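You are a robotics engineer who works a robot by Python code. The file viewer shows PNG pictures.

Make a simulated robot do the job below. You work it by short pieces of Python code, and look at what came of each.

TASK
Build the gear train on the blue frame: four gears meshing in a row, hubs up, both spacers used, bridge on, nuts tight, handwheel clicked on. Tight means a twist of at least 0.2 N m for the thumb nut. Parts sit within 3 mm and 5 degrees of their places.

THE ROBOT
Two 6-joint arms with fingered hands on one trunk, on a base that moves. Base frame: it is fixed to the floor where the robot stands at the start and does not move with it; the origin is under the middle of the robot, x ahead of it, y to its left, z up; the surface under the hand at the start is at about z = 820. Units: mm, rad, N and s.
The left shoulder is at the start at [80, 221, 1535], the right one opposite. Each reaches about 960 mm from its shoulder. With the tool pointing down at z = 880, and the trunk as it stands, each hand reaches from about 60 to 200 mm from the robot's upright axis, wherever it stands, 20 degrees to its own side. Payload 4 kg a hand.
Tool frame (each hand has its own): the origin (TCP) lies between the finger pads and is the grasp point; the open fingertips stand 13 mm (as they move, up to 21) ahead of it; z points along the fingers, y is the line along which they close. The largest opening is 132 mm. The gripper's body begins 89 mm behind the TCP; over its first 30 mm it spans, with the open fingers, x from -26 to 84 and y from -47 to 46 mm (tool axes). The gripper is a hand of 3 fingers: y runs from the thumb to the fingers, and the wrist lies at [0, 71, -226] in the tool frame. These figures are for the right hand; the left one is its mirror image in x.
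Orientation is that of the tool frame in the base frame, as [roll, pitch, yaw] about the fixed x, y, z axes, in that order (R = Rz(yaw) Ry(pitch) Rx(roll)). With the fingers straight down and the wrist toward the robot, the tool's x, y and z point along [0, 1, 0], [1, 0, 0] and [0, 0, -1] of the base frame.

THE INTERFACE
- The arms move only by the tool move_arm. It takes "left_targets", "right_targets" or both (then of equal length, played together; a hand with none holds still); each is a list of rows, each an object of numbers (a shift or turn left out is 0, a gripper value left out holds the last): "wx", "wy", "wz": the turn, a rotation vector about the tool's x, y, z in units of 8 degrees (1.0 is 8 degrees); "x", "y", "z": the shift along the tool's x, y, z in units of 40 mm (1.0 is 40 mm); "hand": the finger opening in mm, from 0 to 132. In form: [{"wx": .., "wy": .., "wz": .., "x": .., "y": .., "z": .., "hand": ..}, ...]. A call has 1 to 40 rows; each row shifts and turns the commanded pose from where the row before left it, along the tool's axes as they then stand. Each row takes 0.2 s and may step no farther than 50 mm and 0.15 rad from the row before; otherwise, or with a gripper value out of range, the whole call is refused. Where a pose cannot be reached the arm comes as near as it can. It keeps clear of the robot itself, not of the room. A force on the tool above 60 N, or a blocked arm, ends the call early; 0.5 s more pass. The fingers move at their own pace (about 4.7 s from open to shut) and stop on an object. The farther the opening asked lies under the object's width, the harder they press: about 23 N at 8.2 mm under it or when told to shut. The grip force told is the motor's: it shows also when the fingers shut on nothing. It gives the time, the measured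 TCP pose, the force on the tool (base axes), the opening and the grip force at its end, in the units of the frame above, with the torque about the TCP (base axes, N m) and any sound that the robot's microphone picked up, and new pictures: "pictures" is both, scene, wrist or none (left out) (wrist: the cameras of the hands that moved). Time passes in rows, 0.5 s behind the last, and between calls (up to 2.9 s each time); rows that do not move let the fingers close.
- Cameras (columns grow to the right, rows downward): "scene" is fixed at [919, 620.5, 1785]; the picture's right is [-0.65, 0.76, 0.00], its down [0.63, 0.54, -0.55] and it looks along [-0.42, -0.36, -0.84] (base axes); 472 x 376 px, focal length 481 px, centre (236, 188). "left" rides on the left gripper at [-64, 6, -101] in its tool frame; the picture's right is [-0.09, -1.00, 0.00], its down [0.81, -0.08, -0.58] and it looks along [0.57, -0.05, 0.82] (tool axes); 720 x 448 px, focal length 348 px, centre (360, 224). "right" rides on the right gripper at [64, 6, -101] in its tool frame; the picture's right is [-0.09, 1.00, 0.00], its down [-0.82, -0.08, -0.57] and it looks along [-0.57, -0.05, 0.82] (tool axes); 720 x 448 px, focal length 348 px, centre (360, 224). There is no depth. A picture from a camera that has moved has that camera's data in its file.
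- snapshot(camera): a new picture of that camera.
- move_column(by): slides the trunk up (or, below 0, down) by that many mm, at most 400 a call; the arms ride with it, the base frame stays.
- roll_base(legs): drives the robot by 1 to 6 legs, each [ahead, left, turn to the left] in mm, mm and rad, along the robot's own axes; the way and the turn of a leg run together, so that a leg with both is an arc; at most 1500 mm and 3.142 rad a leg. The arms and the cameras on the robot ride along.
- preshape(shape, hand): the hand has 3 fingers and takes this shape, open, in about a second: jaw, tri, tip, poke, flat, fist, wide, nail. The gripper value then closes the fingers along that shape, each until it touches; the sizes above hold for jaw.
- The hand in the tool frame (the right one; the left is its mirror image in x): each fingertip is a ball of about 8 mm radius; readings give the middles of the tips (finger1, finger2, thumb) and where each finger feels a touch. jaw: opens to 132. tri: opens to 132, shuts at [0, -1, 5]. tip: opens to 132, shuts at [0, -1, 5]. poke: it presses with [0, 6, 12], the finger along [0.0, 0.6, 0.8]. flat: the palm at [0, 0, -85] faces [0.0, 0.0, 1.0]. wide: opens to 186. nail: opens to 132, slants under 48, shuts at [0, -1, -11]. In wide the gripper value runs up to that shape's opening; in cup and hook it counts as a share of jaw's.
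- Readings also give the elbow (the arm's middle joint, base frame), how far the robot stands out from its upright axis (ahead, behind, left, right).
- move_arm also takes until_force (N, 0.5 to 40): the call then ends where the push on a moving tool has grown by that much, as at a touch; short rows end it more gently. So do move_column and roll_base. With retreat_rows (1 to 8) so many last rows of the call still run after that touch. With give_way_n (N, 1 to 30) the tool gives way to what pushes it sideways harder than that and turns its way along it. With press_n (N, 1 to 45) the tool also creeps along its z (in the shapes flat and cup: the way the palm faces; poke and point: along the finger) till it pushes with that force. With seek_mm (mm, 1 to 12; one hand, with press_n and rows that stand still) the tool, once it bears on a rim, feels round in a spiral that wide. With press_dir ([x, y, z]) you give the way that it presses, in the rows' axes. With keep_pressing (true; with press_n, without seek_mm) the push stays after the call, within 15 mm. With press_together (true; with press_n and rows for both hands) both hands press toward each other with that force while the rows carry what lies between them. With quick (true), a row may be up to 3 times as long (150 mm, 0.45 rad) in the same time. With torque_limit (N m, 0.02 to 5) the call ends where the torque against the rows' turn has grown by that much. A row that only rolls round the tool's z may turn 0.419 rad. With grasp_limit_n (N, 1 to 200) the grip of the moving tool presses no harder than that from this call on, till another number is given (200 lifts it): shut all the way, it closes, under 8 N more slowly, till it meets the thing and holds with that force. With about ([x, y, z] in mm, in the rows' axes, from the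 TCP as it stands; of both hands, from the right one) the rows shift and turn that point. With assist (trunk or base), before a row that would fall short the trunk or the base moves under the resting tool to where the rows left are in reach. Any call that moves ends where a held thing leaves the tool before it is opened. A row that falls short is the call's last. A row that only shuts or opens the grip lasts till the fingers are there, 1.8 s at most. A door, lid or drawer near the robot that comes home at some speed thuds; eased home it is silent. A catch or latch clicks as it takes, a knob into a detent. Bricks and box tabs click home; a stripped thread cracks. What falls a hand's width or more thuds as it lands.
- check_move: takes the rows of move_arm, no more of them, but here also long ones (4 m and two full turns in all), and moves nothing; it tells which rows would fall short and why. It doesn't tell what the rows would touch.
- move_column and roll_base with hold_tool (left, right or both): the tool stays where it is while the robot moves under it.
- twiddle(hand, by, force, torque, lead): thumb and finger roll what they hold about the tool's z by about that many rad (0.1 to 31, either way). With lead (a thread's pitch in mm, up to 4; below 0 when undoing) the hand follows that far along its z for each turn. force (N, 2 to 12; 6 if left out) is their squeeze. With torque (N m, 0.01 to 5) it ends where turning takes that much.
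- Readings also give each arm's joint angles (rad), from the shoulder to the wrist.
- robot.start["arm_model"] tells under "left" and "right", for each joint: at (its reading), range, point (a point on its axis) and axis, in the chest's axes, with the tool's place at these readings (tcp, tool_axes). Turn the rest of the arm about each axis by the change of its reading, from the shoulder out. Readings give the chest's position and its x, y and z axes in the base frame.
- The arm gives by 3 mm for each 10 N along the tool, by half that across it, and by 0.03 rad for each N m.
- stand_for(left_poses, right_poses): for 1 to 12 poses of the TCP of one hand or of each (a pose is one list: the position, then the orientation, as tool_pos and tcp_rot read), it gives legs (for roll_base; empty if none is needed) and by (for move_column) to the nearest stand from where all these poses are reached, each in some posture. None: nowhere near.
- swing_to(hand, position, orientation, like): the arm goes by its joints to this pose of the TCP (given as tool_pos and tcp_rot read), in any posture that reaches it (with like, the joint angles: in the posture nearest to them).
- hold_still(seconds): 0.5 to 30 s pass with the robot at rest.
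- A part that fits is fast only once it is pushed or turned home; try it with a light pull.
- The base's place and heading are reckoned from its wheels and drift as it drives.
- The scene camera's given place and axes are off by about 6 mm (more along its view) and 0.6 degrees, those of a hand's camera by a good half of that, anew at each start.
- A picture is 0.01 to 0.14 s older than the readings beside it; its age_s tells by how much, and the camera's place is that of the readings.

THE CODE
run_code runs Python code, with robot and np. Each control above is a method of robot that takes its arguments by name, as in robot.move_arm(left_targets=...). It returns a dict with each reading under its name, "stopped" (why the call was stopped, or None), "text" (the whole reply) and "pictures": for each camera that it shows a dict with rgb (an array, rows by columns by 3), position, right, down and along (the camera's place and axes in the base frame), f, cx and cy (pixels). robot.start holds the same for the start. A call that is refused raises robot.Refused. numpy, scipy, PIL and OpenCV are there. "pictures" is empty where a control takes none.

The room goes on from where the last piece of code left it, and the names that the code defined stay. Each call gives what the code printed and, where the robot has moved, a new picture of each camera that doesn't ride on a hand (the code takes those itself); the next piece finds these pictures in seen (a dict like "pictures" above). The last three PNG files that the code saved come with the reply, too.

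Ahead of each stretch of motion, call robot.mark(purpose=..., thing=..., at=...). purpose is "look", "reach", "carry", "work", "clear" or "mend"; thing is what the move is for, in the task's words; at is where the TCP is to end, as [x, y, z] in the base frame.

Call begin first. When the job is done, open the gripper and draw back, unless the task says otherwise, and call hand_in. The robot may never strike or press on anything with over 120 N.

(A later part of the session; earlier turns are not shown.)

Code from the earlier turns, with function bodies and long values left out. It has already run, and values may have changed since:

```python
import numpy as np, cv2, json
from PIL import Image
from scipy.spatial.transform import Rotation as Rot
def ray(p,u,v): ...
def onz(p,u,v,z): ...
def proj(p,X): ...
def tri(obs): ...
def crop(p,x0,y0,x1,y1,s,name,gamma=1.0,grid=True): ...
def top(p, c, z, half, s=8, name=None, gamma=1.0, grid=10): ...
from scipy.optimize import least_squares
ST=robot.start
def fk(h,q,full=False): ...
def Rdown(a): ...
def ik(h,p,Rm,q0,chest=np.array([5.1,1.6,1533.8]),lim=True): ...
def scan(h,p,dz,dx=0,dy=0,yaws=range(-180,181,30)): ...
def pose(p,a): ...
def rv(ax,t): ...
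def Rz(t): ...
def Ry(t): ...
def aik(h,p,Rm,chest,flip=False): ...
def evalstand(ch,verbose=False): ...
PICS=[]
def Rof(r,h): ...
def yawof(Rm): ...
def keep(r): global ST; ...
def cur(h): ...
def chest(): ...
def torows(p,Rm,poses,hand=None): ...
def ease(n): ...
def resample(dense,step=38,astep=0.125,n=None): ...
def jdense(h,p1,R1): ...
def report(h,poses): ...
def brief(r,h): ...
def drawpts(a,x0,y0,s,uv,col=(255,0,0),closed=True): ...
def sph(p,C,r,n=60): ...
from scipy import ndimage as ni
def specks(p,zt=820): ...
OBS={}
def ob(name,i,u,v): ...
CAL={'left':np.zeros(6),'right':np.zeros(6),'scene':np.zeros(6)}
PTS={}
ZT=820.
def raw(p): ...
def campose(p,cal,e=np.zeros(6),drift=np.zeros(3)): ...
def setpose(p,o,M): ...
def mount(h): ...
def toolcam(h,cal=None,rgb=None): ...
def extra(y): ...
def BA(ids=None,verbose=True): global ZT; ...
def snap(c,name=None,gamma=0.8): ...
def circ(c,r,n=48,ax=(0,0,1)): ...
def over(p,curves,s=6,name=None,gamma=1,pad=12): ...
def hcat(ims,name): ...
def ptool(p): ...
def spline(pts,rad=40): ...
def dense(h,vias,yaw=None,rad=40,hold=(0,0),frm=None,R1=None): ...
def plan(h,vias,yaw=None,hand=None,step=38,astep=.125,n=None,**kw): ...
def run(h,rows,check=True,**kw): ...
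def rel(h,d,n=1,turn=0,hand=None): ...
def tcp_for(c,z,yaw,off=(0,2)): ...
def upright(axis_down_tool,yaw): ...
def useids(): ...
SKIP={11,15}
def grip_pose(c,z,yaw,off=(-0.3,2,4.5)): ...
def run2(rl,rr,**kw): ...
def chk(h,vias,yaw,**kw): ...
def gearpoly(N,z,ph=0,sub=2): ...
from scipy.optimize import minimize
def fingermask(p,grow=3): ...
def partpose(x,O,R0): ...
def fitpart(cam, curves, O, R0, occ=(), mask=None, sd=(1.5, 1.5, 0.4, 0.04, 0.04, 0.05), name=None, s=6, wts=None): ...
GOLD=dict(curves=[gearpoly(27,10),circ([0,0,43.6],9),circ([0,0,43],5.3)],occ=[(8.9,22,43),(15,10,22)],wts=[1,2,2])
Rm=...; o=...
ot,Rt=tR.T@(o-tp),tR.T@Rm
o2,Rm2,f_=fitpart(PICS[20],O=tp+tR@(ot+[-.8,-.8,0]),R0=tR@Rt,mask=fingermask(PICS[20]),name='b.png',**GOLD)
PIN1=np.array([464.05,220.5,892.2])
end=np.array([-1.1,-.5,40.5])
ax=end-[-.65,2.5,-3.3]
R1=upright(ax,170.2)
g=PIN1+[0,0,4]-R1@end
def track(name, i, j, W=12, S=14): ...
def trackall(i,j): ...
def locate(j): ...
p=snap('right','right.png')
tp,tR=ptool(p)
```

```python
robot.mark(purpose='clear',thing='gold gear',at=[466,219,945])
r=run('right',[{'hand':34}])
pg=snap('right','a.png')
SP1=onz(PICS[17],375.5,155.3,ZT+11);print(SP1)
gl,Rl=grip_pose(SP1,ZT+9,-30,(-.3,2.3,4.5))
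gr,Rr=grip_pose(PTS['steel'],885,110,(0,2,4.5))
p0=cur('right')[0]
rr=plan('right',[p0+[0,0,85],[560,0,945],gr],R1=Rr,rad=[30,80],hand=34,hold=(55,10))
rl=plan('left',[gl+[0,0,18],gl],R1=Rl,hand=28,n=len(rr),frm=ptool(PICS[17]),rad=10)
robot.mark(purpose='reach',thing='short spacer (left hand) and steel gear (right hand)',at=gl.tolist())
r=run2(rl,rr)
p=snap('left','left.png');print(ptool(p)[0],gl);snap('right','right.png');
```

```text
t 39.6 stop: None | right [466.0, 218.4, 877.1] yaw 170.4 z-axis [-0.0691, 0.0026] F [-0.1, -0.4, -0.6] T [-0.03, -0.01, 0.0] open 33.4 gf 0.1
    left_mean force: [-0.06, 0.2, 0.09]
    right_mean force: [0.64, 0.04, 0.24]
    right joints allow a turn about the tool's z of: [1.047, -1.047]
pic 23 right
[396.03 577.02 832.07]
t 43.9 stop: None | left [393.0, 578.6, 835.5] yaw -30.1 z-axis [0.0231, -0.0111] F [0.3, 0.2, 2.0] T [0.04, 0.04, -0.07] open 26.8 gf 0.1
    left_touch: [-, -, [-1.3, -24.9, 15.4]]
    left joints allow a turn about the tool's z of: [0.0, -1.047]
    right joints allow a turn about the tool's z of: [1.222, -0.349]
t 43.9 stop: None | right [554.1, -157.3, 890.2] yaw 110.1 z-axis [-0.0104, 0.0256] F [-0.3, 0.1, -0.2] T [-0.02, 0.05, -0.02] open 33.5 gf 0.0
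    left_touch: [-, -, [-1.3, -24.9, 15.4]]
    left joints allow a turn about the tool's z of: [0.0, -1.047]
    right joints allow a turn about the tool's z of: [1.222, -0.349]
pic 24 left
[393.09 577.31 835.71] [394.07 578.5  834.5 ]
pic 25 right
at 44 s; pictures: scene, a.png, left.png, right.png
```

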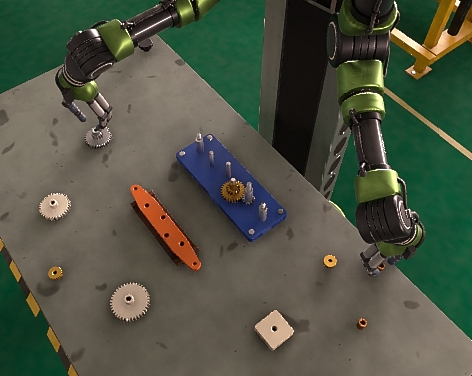

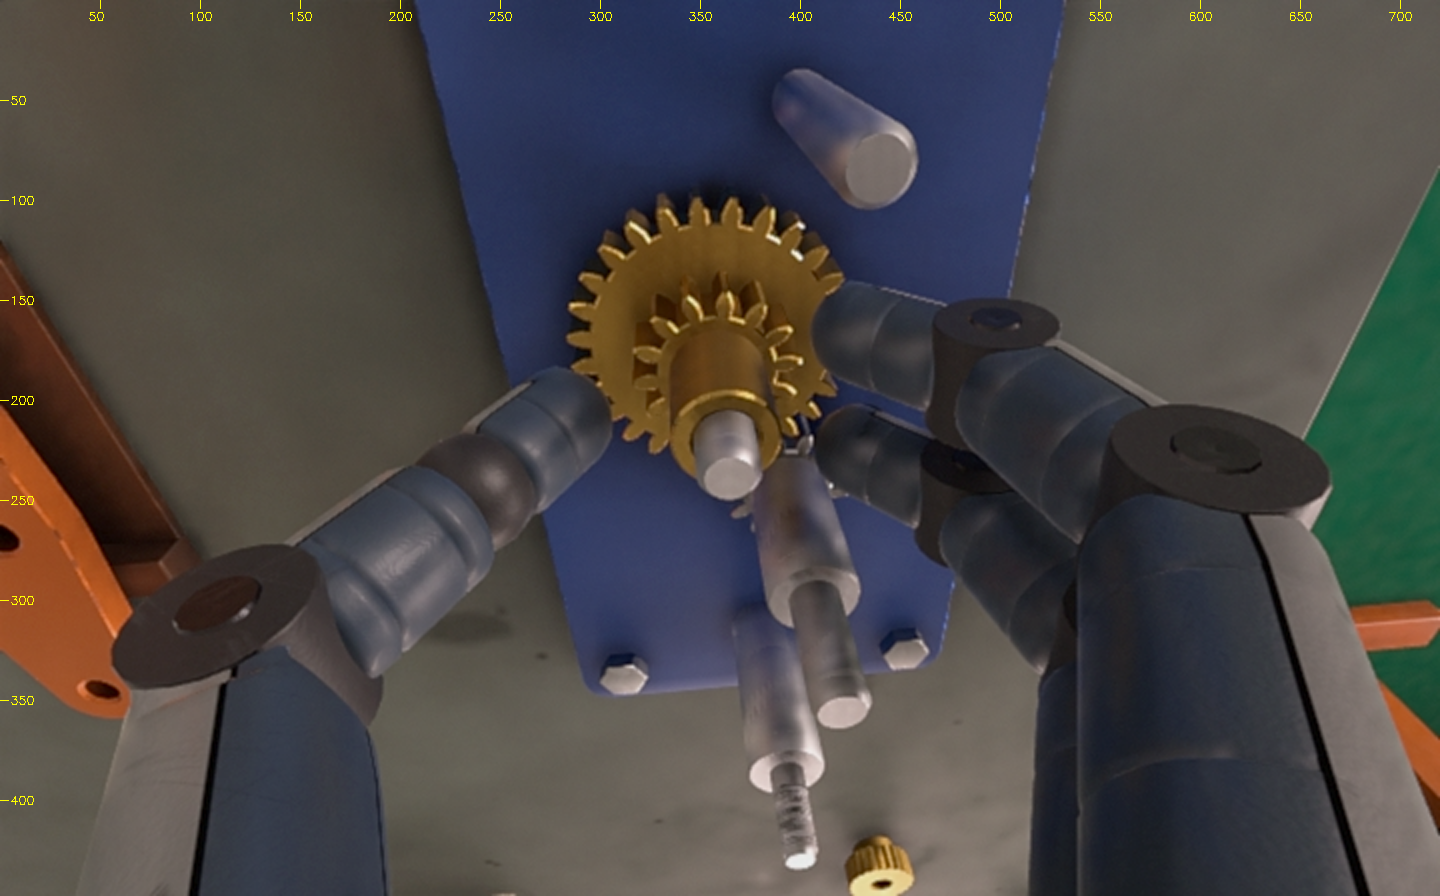

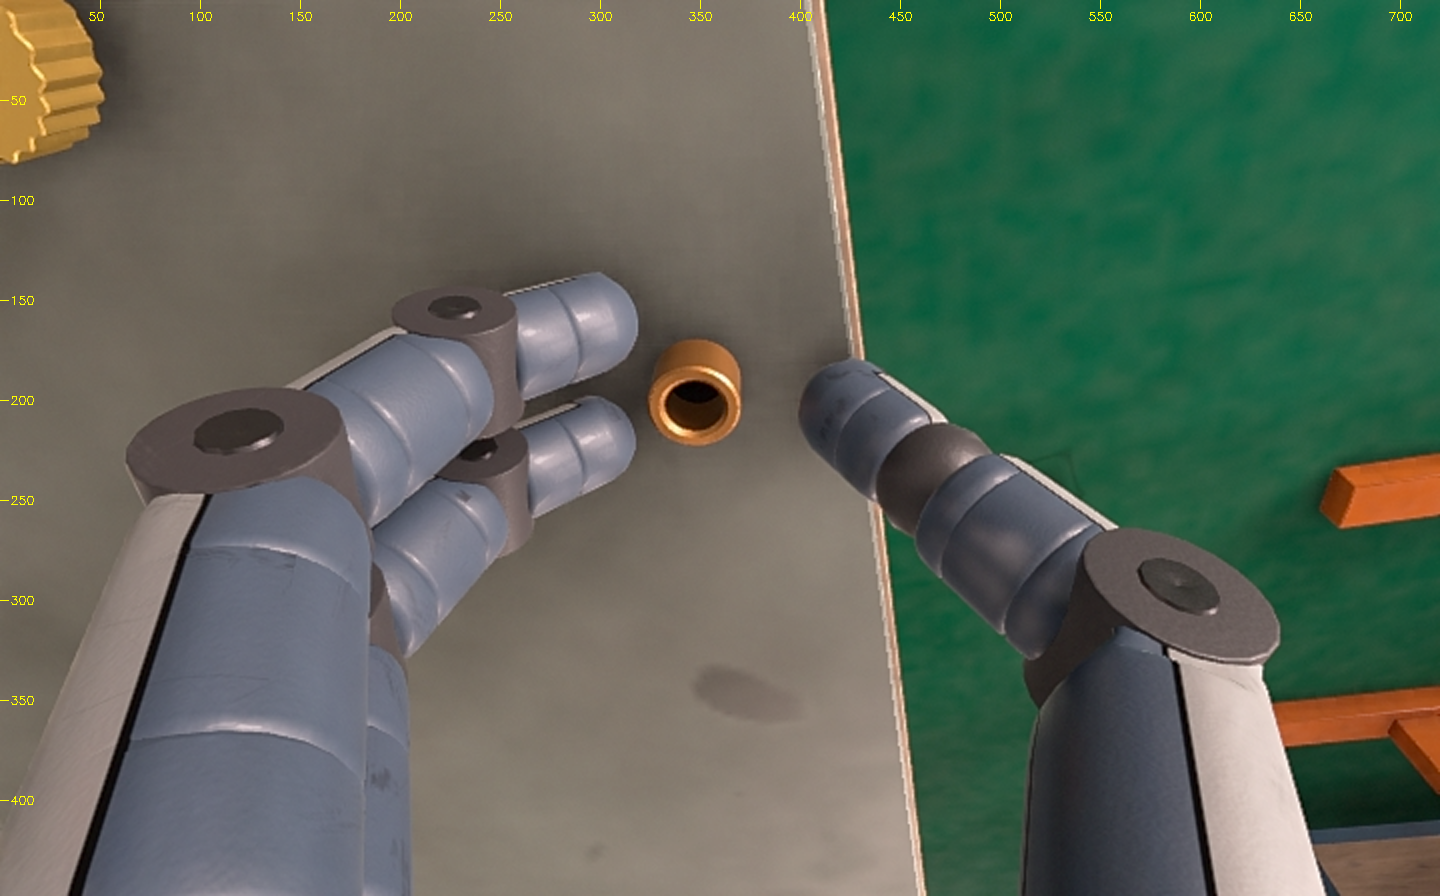

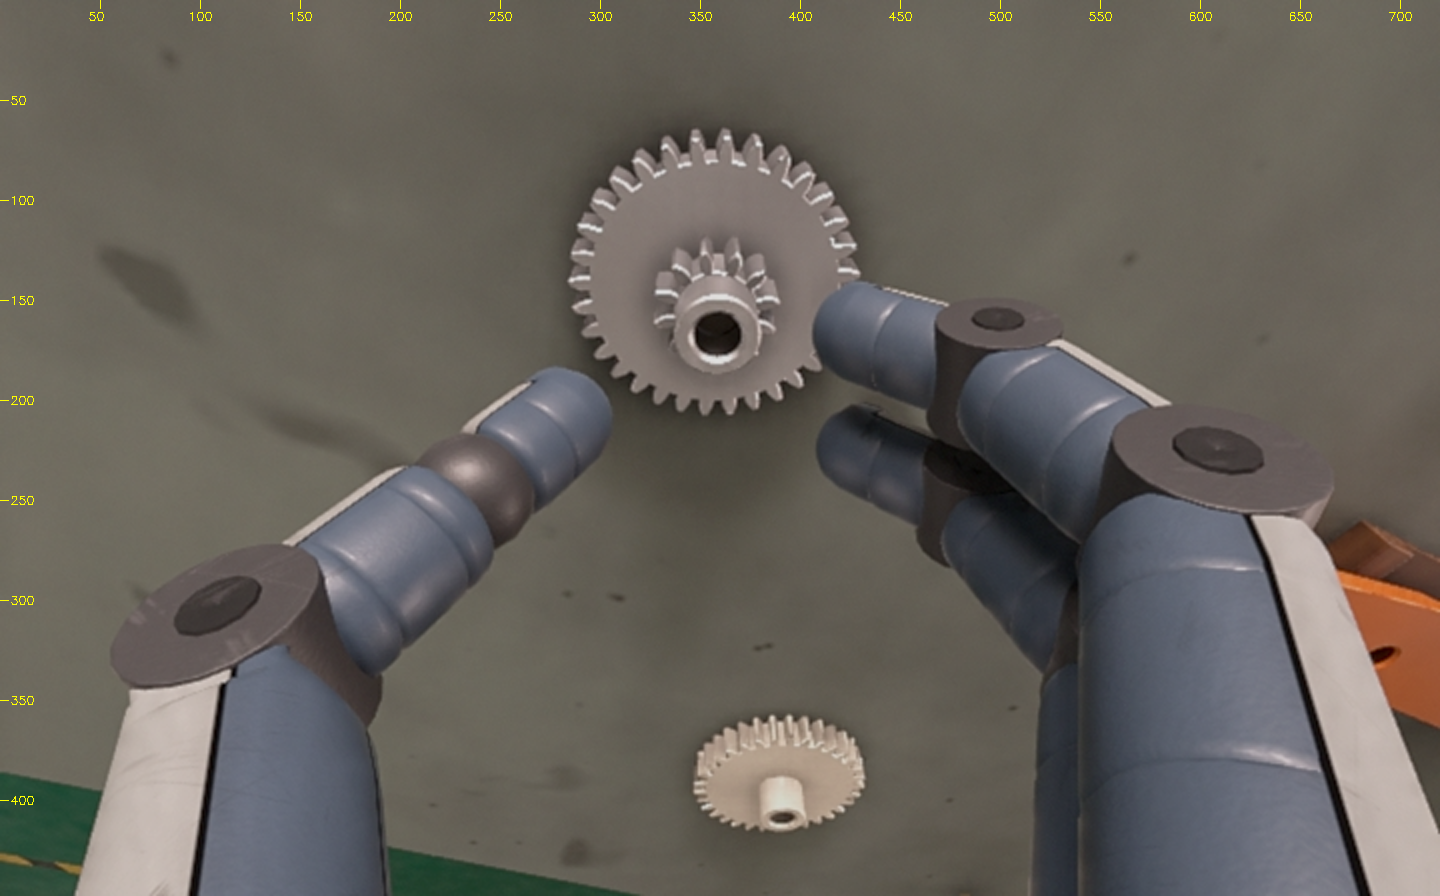

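```python
print(ST['left_fingertips'])
ob('sp1',24,347.7,202.7)
SP1=onz(PICS[24],347.7,202.7,ZT+11);print(SP1)
g=tcp_for(SP1,850,-30,(-.3,2))
robot.mark(purpose='reach',thing='short spacer',at=[g[0],g[1],820])
r=run('left',plan('left',[g],-30,step=12,frm=ptool(PICS[24])))
r=keep(robot.preshape(shape='nail',hand='left'));brief(r,'left');print(r['left_fingertips'])
r=run('left',[{'hand':28},{'hand':28}]);print(r['left_fingertips'])
p=snap('left','left.png')
```

```text
[[-12.2, 22.2, 6.3], [11.6, 22.3, 6.6], [0.1, -22.6, 3.6]]
[396.98 576.53 832.07]
t 45.0 stop: None | left [395.0, 579.5, 849.6] yaw -29.7 z-axis [-0.0039, -0.0036] F [0.3, 0.6, 0.3] T [0.0, -0.01, -0.01] open 26.7 gf 0.0
    left joints allow a turn about the tool's z of: [0.0, -0.873]
t 45.9 stop: None | left [394.8, 580.0, 849.0] yaw -29.7 z-axis [-0.0015, -0.0038] F [0.1, -0.2, 0.3] T [-0.01, -0.01, 0.01] open 130.6 gf 0.0
[[-11.9, 71.1, 5.7], [12.1, 71.7, 6.2], [0.8, -72.8, 5.6]]
t 48.8 stop: None | left [394.8, 580.0, 849.0] yaw -29.7 z-axis [-0.0015, -0.0038] F [0.2, 0.3, 0.2] T [-0.03, 0.01, 0.03] open 28.5 gf 0.0
    left_mean force: [-0.02, -0.04, 0.04]
    right_mean force: [0.08, 0.09, -0.01]
    left joints allow a turn about the tool's z of: [0.0, -0.873]
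[[-12.4, 21.9, -10.9], [12.8, 21.5, -11.1], [0.1, -23.3, -11.6]]
pic 26 left
at 49 s; pictures: scene, left.png
```

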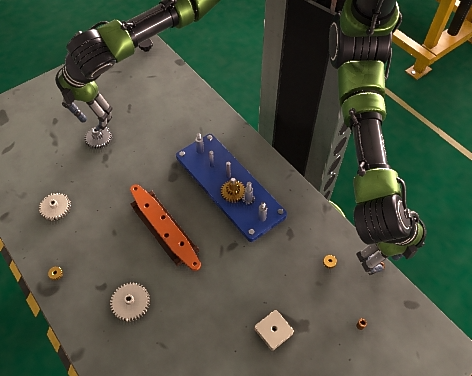

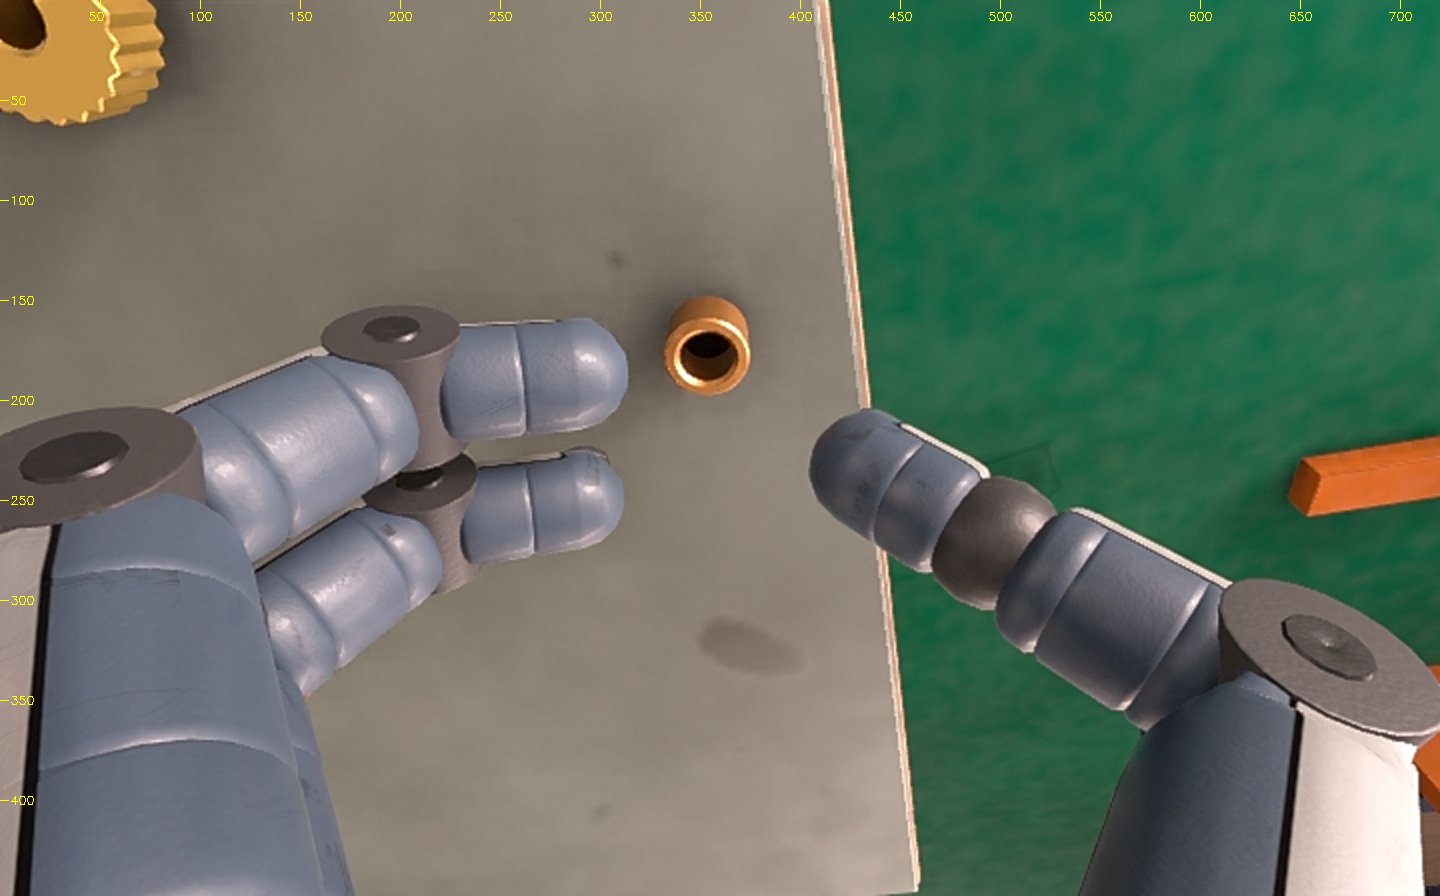

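```python
p=PICS[26];tp,tR=ptool(p);SP1=onz(p,354,177.7,ZT+10.5);print(SP1,tp,tR.T@(SP1-tp))
g=tcp_for(SP1,824,-30,(-.3,2.3))
r=run('left',plan('left',[g],-30,step=10,frm=(tp,tR)))
r=run('left',[{},{},{},{},{},{}],check=False,press_n=3);print(r['left_fingertips'])
p=snap('left','left.png');print(ptool(p)[0])
```

```text
[396.94 576.79 831.57] [396.17 579.18 848.66] [-1.65  1.86 17.1 ]
t 50.1 stop: None | left [393.6, 578.5, 824.3] yaw -30.1 z-axis [-0.0025, -0.0032] F [-0.1, 0.6, -0.9] T [0.0, -0.01, -0.01] open 28.5 gf 0.1
    left joints allow a turn about the tool's z of: [0.175, -1.047]
t 51.7 stop: None | left [394.8, 577.9, 819.4] yaw -30.2 z-axis [-0.0025, -0.0055] F [-0.1, -0.3, -0.4] T [0.01, 0.02, 0.01] open 28.5 gf 0.0
    left_mean force: [0.17, 0.07, -0.11]
    right_mean force: [-0.04, 0.03, 0.02]
    left joints allow a turn about the tool's z of: [0.175, -1.222]
[[-12.4, 21.9, -10.9], [12.8, 21.5, -11.1], [0.1, -23.3, -11.6]]
pic 27 left
[394.84 577.57 820.23]
at 52 s; pictures: scene, left.png
```

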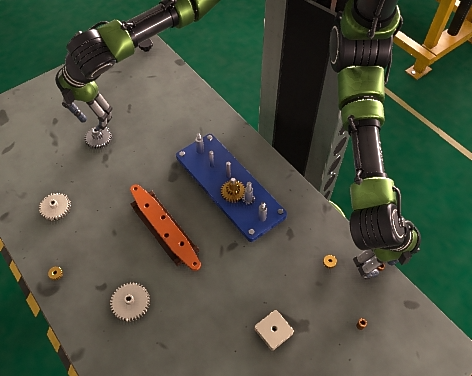

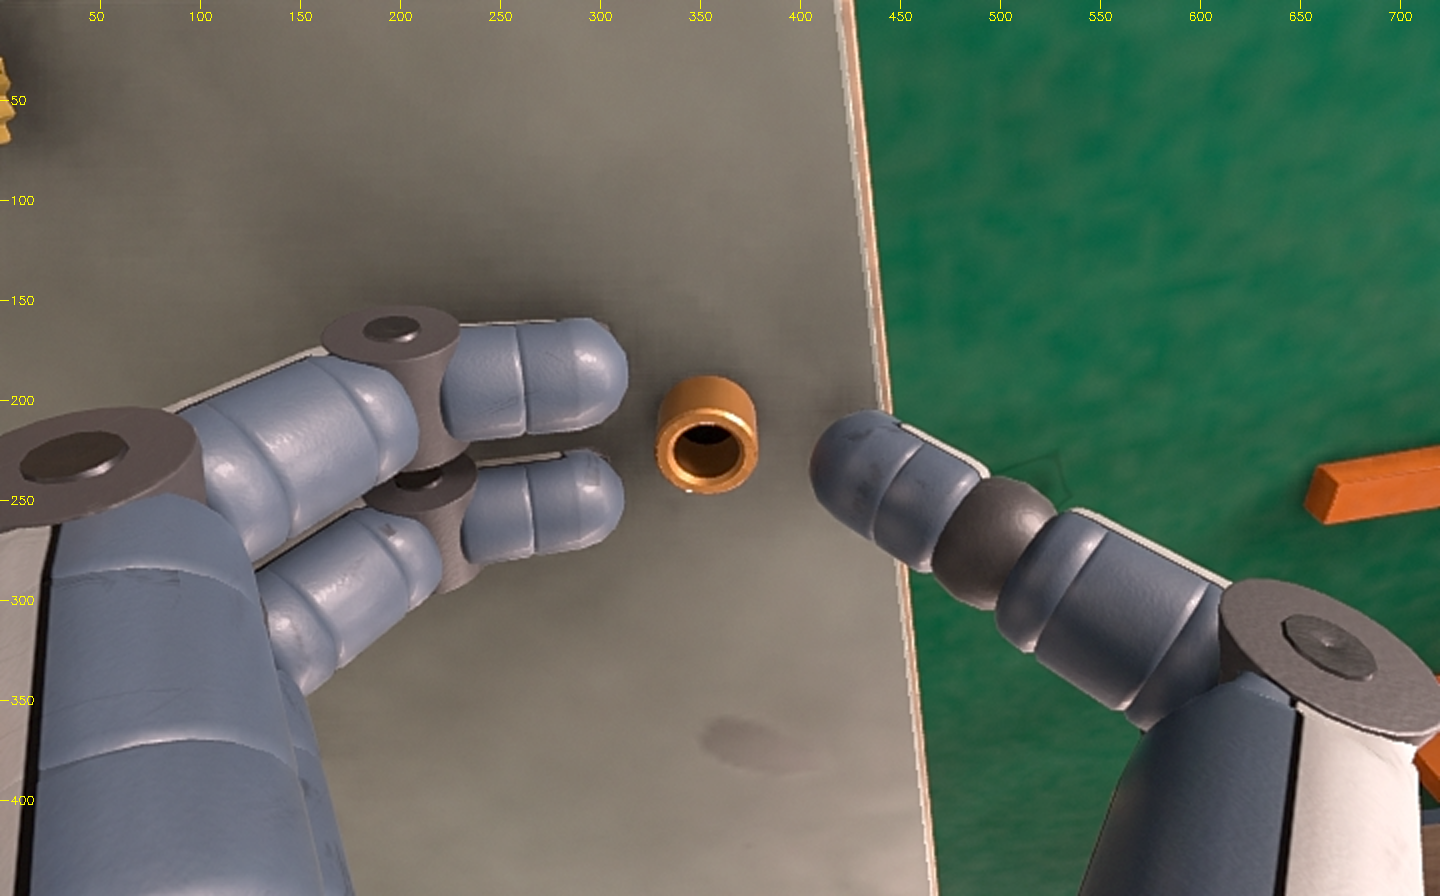

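```python
print(onz(toolcam('left'),353.3,226,-11.3))
r=run('left',[{'x':-.6/40},{},{},{}],check=False,press_n=3);print(r['left_fingertips'])
p=snap('left','a.png')
if 'left_touch' in r:
    r=run('left',[{'hand':0}]*6,check=False,press_n=3,grasp_limit_n=8);print(r['left_fingertips'])
    p=snap('left','left.png')
```

```text
[  0.27   1.63 -11.3 ]
t 52.9 stop: None | left [393.4, 578.1, 817.4] yaw -30.1 z-axis [-0.0043, -0.0022] F [-1.1, -0.9, 5.5] T [0.05, 0.11, -0.01] open 28.2 gf 0.1
    left_mean force: [-0.52, -0.09, 1.86]
    left_touch: [-, -, [0.9, -20.7, -2.3]]
    right_mean force: [0.11, 0.56, -0.09]
    left joints allow a turn about the tool's z of: [0.175, -1.222]
[[-12.4, 21.9, -10.9], [12.8, 21.5, -11.1], [-0.1, -21.7, -12.8]]
pic 28 left
t 55.3 stop: None | left [393.8, 577.6, 817.4] yaw -30.1 z-axis [-0.0015, -0.0038] F [0.2, 0.5, 3.3] T [-0.01, -0.04, -0.01] open 7.3 gf 7.8
    left_mean force: [0.05, 0.14, 2.37]
    left_touch: [[-7.2, 5.8, -6.9], [7.0, 6.8, -6.8], [-0.3, -5.7, -12.3]]
    right_mean force: [0.0, -0.03, 0.06]
    left joints allow a turn about the tool's z of: [0.175, -1.222]
[[-11.8, 11.0, -11.7], [12.3, 10.9, -11.3], [0.2, -11.5, -12.7]]
pic 29 left
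at 55 s; pictures: scene, a.png, left.png
```

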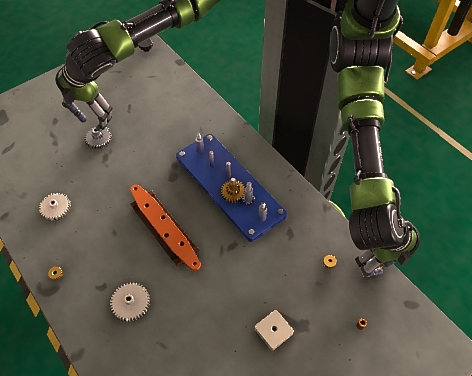

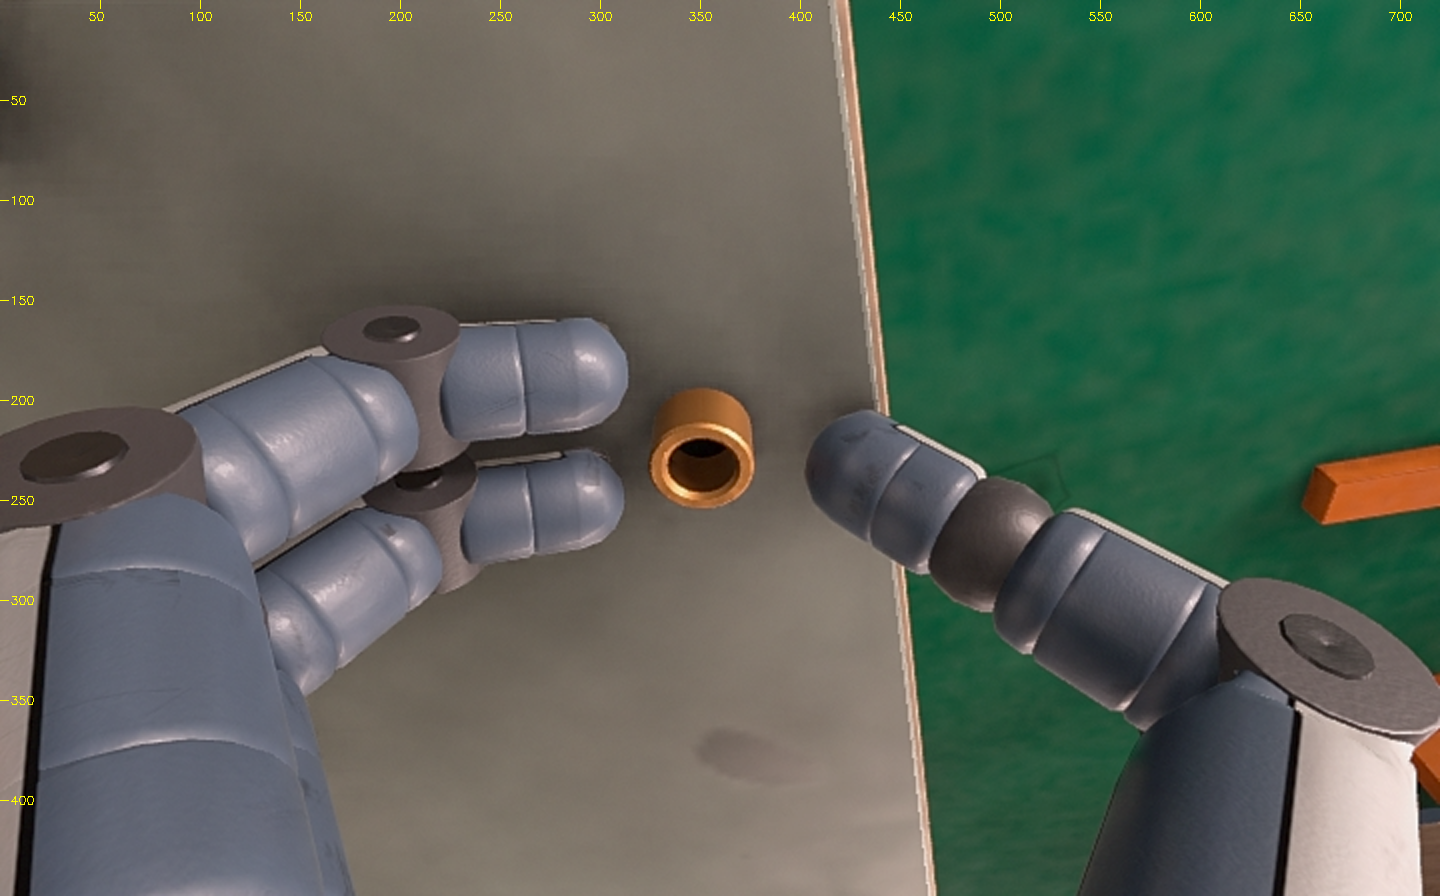

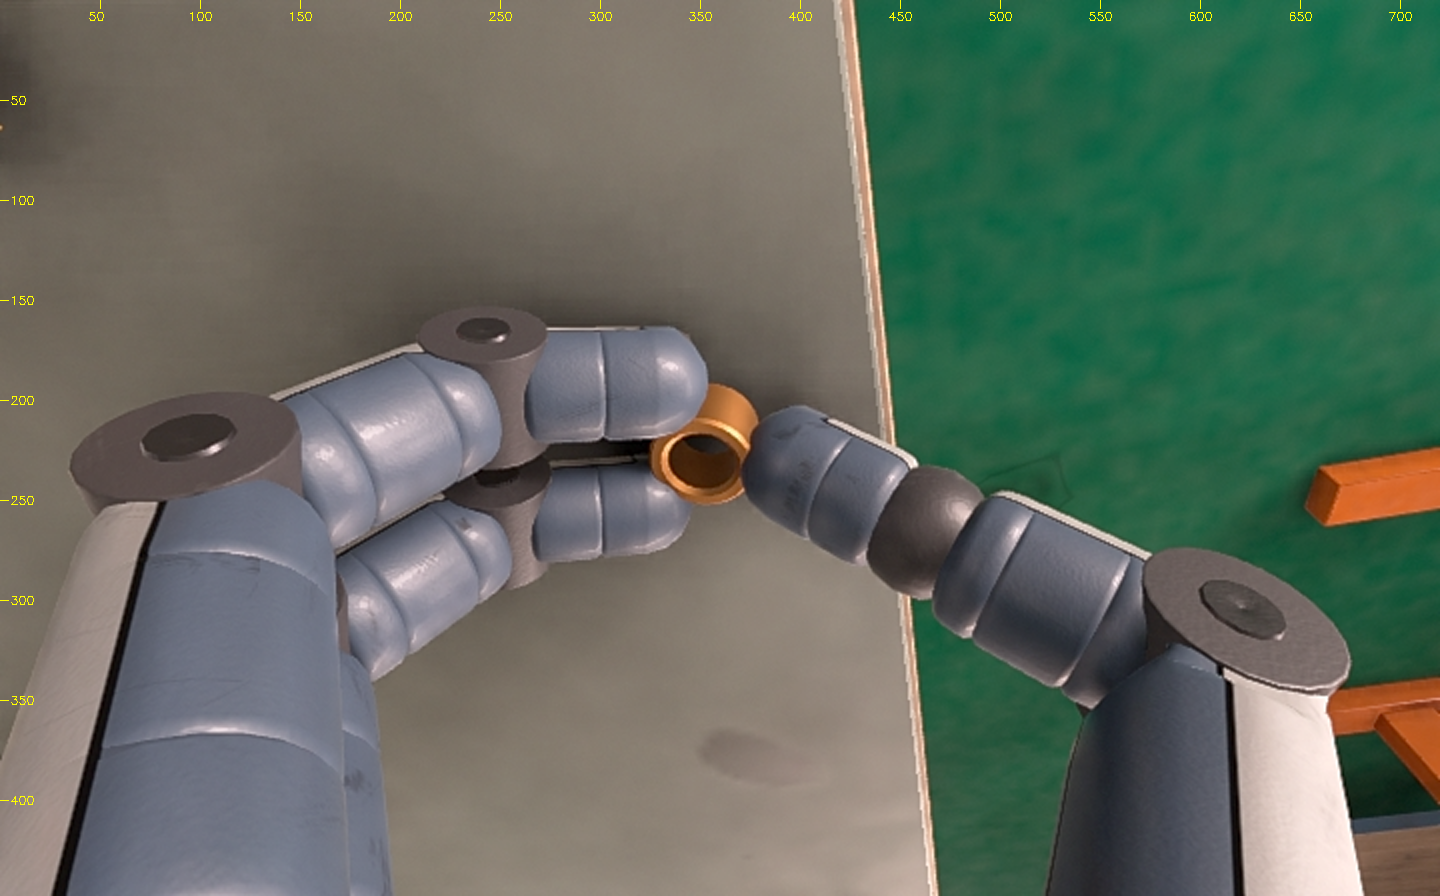

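```python
PIN2=PTS['pin2'].copy();PIN3=PTS['pin3'].copy()
robot.mark(purpose='carry',thing='short spacer',at=[PIN2[0],PIN2[1],850])
r=run('left',rel('left',[0,0,24],3));print(r['left_fingertips'])
p=snap('left','left.png')
hcat([crop(PICS[i],310,175,400,265,6,None,.9) for i in (28,30)],'a.png')
```

```text
t 56.4 stop: None | left [394.6, 576.9, 839.9] yaw -30.1 z-axis [-0.0025, -0.0032] F [0.2, 0.2, 0.2] T [0.0, -0.01, -0.01] open 7.1 gf 8.6
    left_touch: [[-7.2, 5.7, -6.4], [6.8, 6.8, -8.7], [-0.7, -4.5, -12.3]]
    left joints allow a turn about the tool's z of: [0.0, -0.873]
[[-11.8, 11.0, -11.7], [12.3, 11.3, -10.3], [0.2, -11.5, -12.7]]
pic 30 left
at 56 s; pictures: scene, left.png, a.png
```

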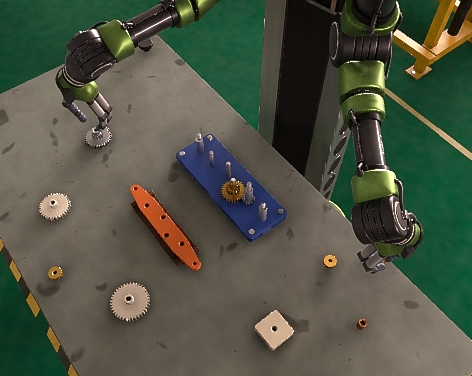

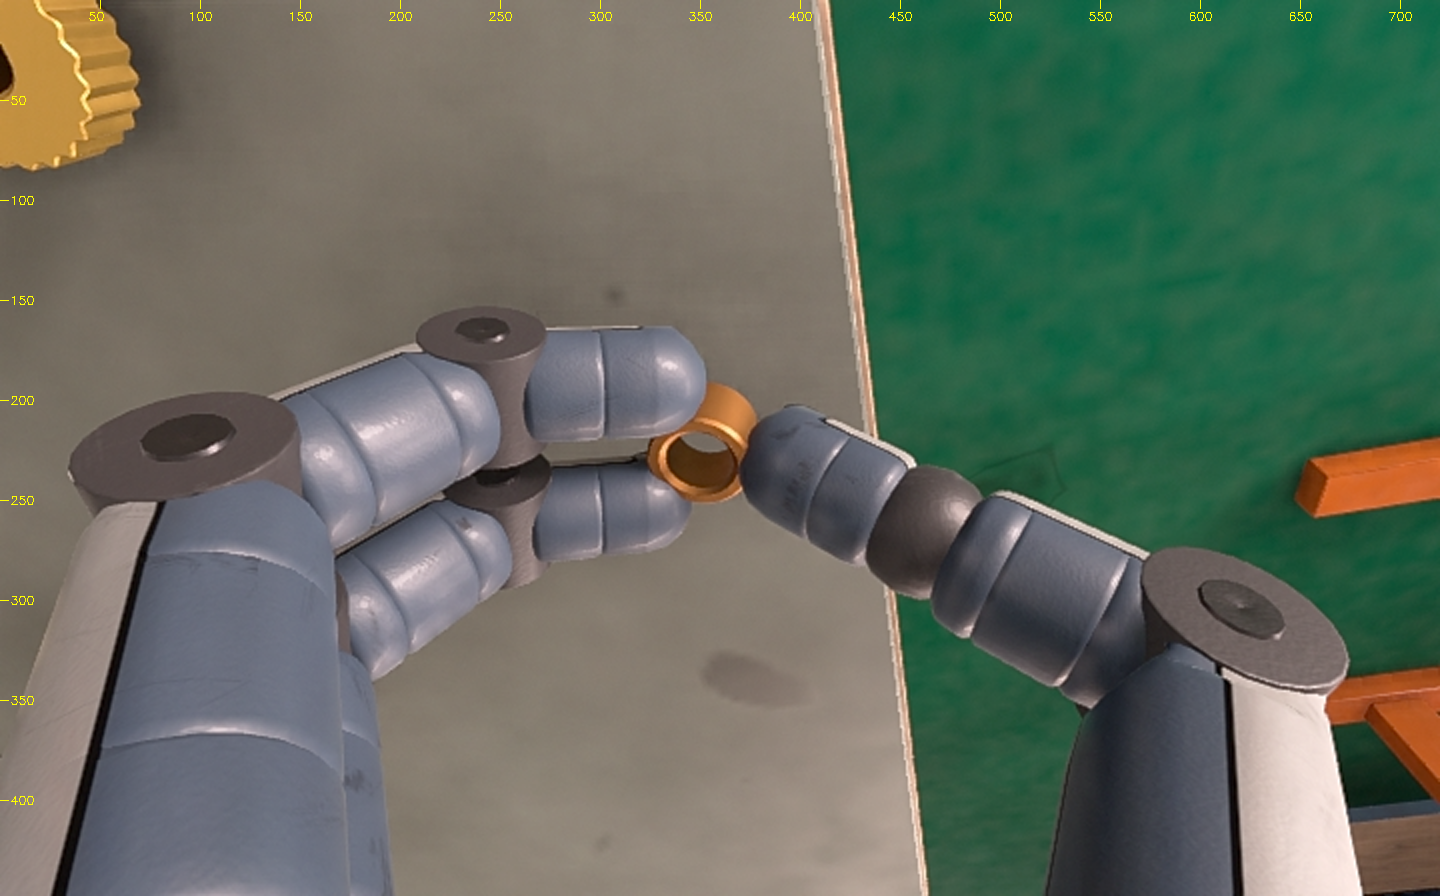

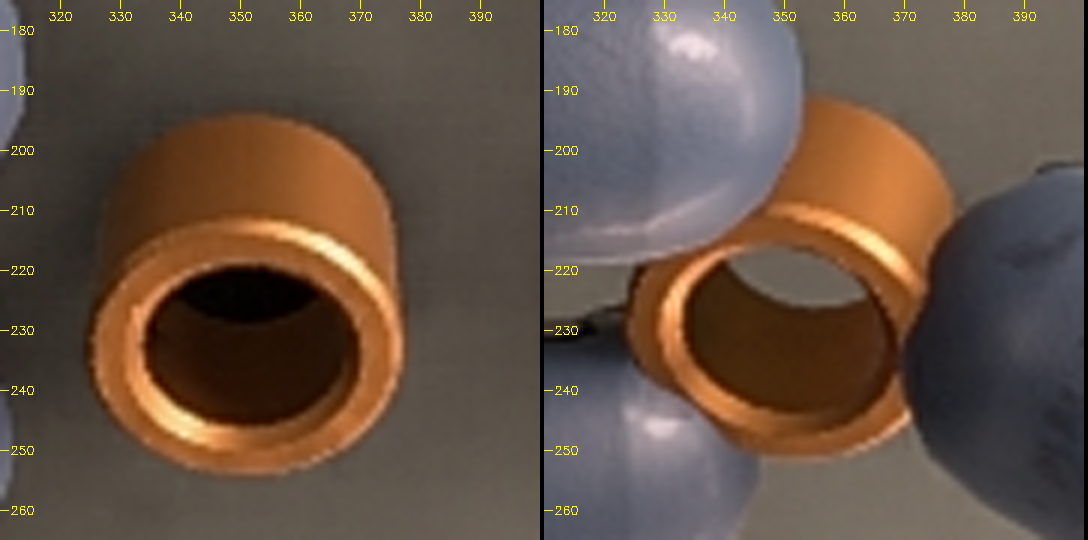

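```python
c=toolcam('left');t1=onz(c,350.2,230,-13.2);ax=np.array([0,-.125,1]);end=t1+ax*11;print(t1,end)
R1=upright(ax,-188);g=PIN2+[0,0,24]-R1@end
p0=cur('left')[0]
r=run('left',plan('left',[p0+[8,0,22],[505,565,890],[535,420,935],g+[0,0,22],g],R1=R1,rad=[15,70,70,30],hold=(20,20),astep=.14))
p=snap('left','left.png');print(ptool(p)[0],g)
crop(p,300,130,410,265,7,'a.png',.9);
```

```text
[  0.5    2.54 -13.2 ] [ 0.5   1.16 -2.2 ]
t 61.8 stop: None | left [437.2, 183.1, 912.5] yaw 172.0 z-axis [-0.1207, 0.02] F [0.2, 0.0, 0.4] T [0.0, 0.0, 0.03] open 6.9 gf 8.1
    left_touch: [[-7.2, 6.4, -6.3], [6.4, 5.5, -6.8], [-1.5, -6.5, -11.6]]
    left joints allow a turn about the tool's z of: [0.698, -1.047]
pic 31 left
[437.49 182.57 912.66] [437.85 183.43 914.01]
at 62 s; pictures: scene, left.png, a.png
```

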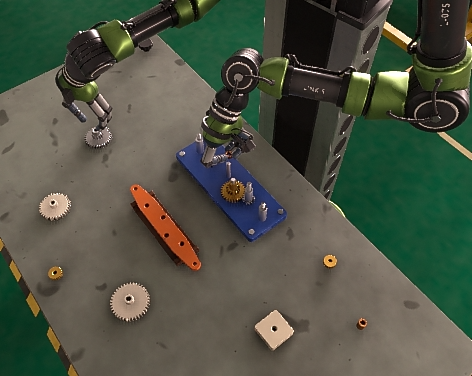

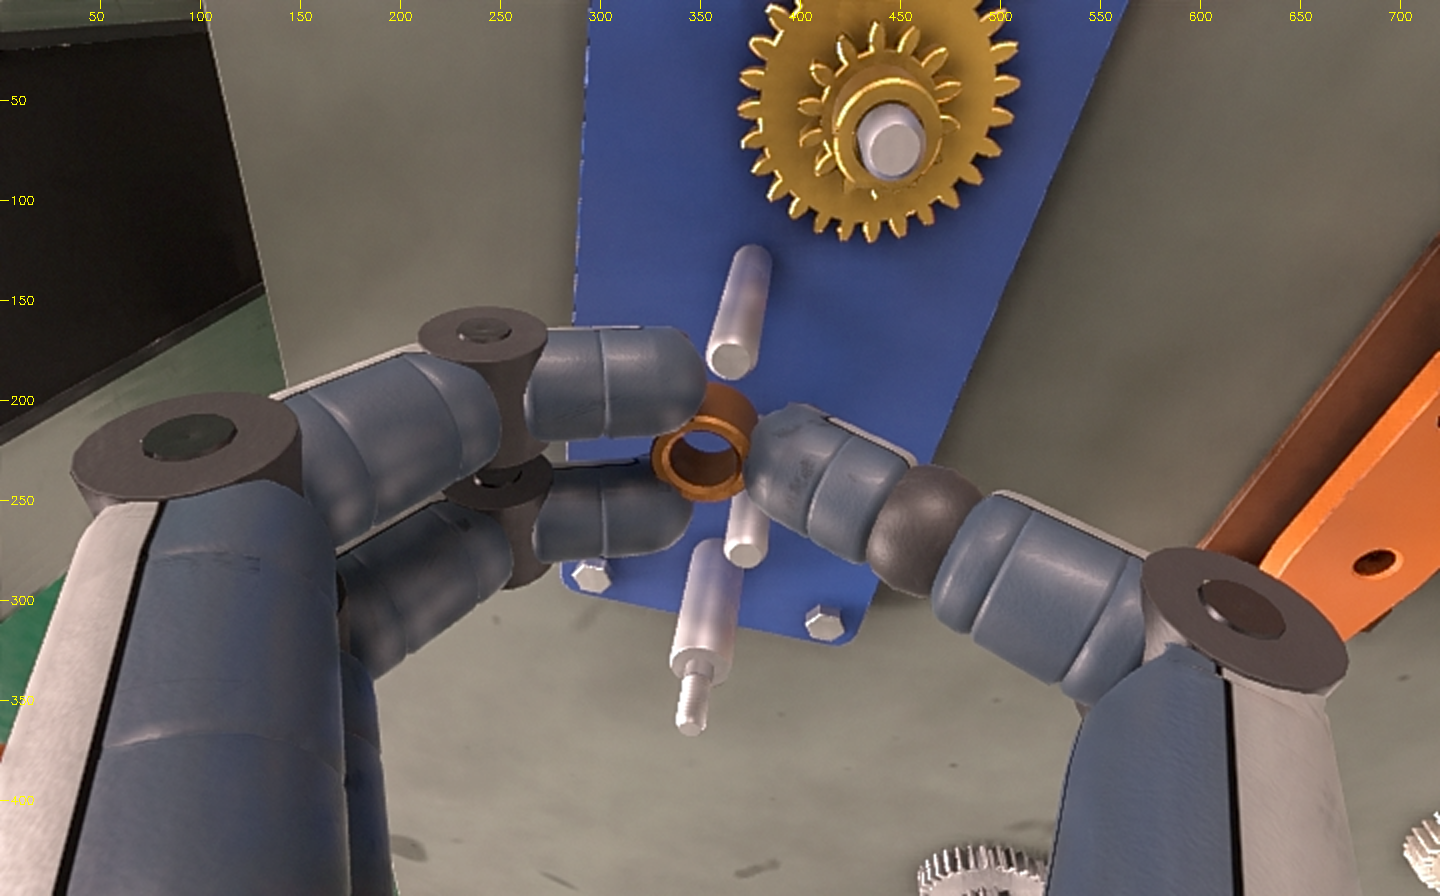

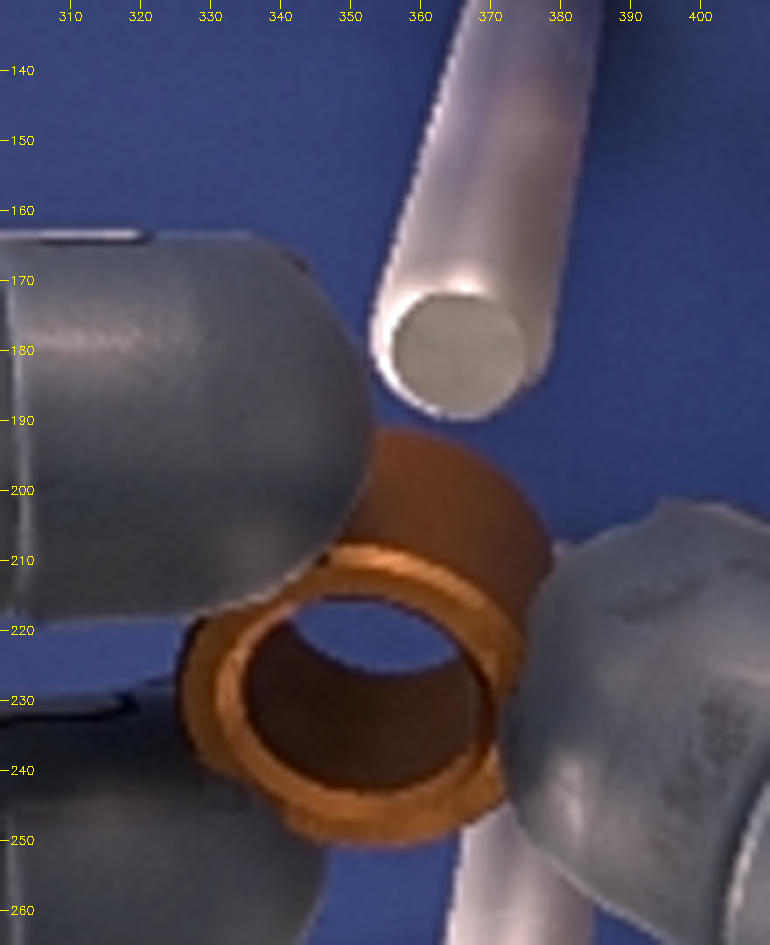

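```python
for n,u,v in [('pin2',365.4,180.8),('pin1',445.3,74.5),('pin3',372.7,276.7),('studR',345.3,363.7),('bolt1',295.3,289.3),('bolt2',412.7,314),('br4',688,281.3)]: ob(n,31,u,v)
for n,u,v in [('pin2',439,84),('pin1',364.3,239),('studL',399.7,430.7),('bolt4',311.7,340),('nut2',440.7,442.3),('br0',50.3,345.7)]: ob(n,23,u,v)
for n,u,v in [('steel',358.7,167),('white2',391.5,409)]: ob(n,25,u,v)
ob('sp1',27,353.3,226)
SKIP|={19,21,22,26,28,29,30}
y=BA(useids(),verbose=['pin1','pin2','pin3','hole','studL','studR','nut2','sp1','sp2','steel','bolt1','bolt2','bolt4'])
c=toolcam('left');t1=onz(c,352,229.7,-13.2);b1=onz(c,355.7,211.3,-2.6);ax=(b1-t1)/10.6;end=t1+ax*11;print(t1,b1,ax)
PIN2=PTS['pin2'].copy();PIN3=PTS['pin3'].copy();tp,tR=ptool(PICS[31]);print(tp+tR@end,PIN2,tR@ax)
print(onz(c,351,233.3,-13.5),onz(c,351.2,214,-2.6))
```

```text
left [-0.4   1.04  2.92] [ 0.06  0.41 -0.16] sd [0.22 0.25 0.36]
right [ 0.63 -0.05  5.49] [ 0.32  0.21 -0.03] sd [0.22 0.24 0.38]
scene [-2.74 -2.87  5.7 ] [-0.37  0.13  0.31] sd [2.1  1.91 0.92]
drift [-0.29 -0.39  0.  ] table 821.17 0.44 specks 25 obs 194 rms 0.15
steel [ 553.42 -154.04  854.53] {2: 0.1, 6: 0.4, 0: 0.5, 13: 0.2, 25: 0.2}
bolt1 [378.98  70.84 842.26] {9: 0.4, 2: 0.3, 31: 0.2}
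bolt2 [461.36  53.31 841.72] {9: 0.2, 2: 0.5, 13: 0.4, 14: 0.3, 16: 0.3, 31: 0.7}
hole [457.07 259.79 837.24] {13: 0.0, 9: 0.0}
bolt4 [517.3  318.87 841.7 ] {13: 0.8, 9: 0.2, 14: 0.2, 16: 0.3, 20: 0.3, 23: 0.1}
studL [473.62 313.48 902.85] {13: 0.1, 14: 0.2, 16: 0.1, 20: 0.2, 23: 0.2}
pin2 [437.08 182.74 892.36] {14: 0.1, 9: 0.5, 16: 0.1, 20: 0.3, 31: 1.4, 23: 0.1}
pin3 [439.14 132.63 892.4 ] {14: 0.1, 2: 0.1, 9: 0.1, 16: 0.4, 31: 0.5}
pin1 [464.24 220.25 891.89] {9: 0.2, 16: 0.2, 31: 0.3, 23: 0.1}
studR [424.82  80.34 903.37] {2: 0.1, 9: 0.2, 31: 0.2}
sp1 [396.76 577.55 830.58] {17: 0.1, 9: 0.1, 24: 0.1, 27: 0.0}
nut2 [461.13 489.17 837.09] {20: 0.1, 9: 0.2, 23: 0.1}
sp2 [532.13 613.24 843.6 ] {20: 0.0, 9: 0.0}
[  0.41   1.98 -13.2 ] [ 0.48  0.9  -2.6 ] [ 0.01 -0.1   1.  ]
[436.72 182.91 915.22] [437.08 182.74 892.36] [-0.02  0.   -1.  ]
[  1.58   2.18 -13.5 ] [ 1.69  2.29 -2.6 ]
at 62 s; pictures: none, as the robot has not moved
```

```python
q=onz(PICS[31],365.4,180.8,892.2);print(q)
d=(q*.7+PIN2*.3)-(tp+tR@end);print(d)
r=run('left',rel('left',[d[0],d[1],-18],3)+rel('left',[0,0,-15],5)+rel('left',[0,0,-40],8),until_force=3)
p=snap('left','left.png');tp,tR=ptool(p);print(tp+tR@end)
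```

```text
[437.46 182.3  892.2 ]
[  0.63  -0.48 -22.97]
t 64.2 stop: stopped in row 9 (left hand): the force on the tool changed by as much as was asked; the commanded pose now lies on the row's line, as far along as the tool got | left [438.8, 183.6, 885.7] yaw 172.0 z-axis [-0.1207, 0.02] F [-1.0, -2.1, 0.5] T [-0.02, -0.02, 0.0] open 6.9 gf 7.6
    left_touch: [[-6.4, 6.1, -6.7], [7.0, 5.6, -5.7], [-1.3, -5.3, -10.4]]
    left joints allow a turn about the tool's z of: [0.698, -1.222]
    stopped in row 9 (left hand): the force on the tool changed by as much as was asked; the commanded pose now lies on the row's line, as far along as the tool got
pic 32 left
[437.23 181.51 888.35]
at 64 s; pictures: scene, left.png
```

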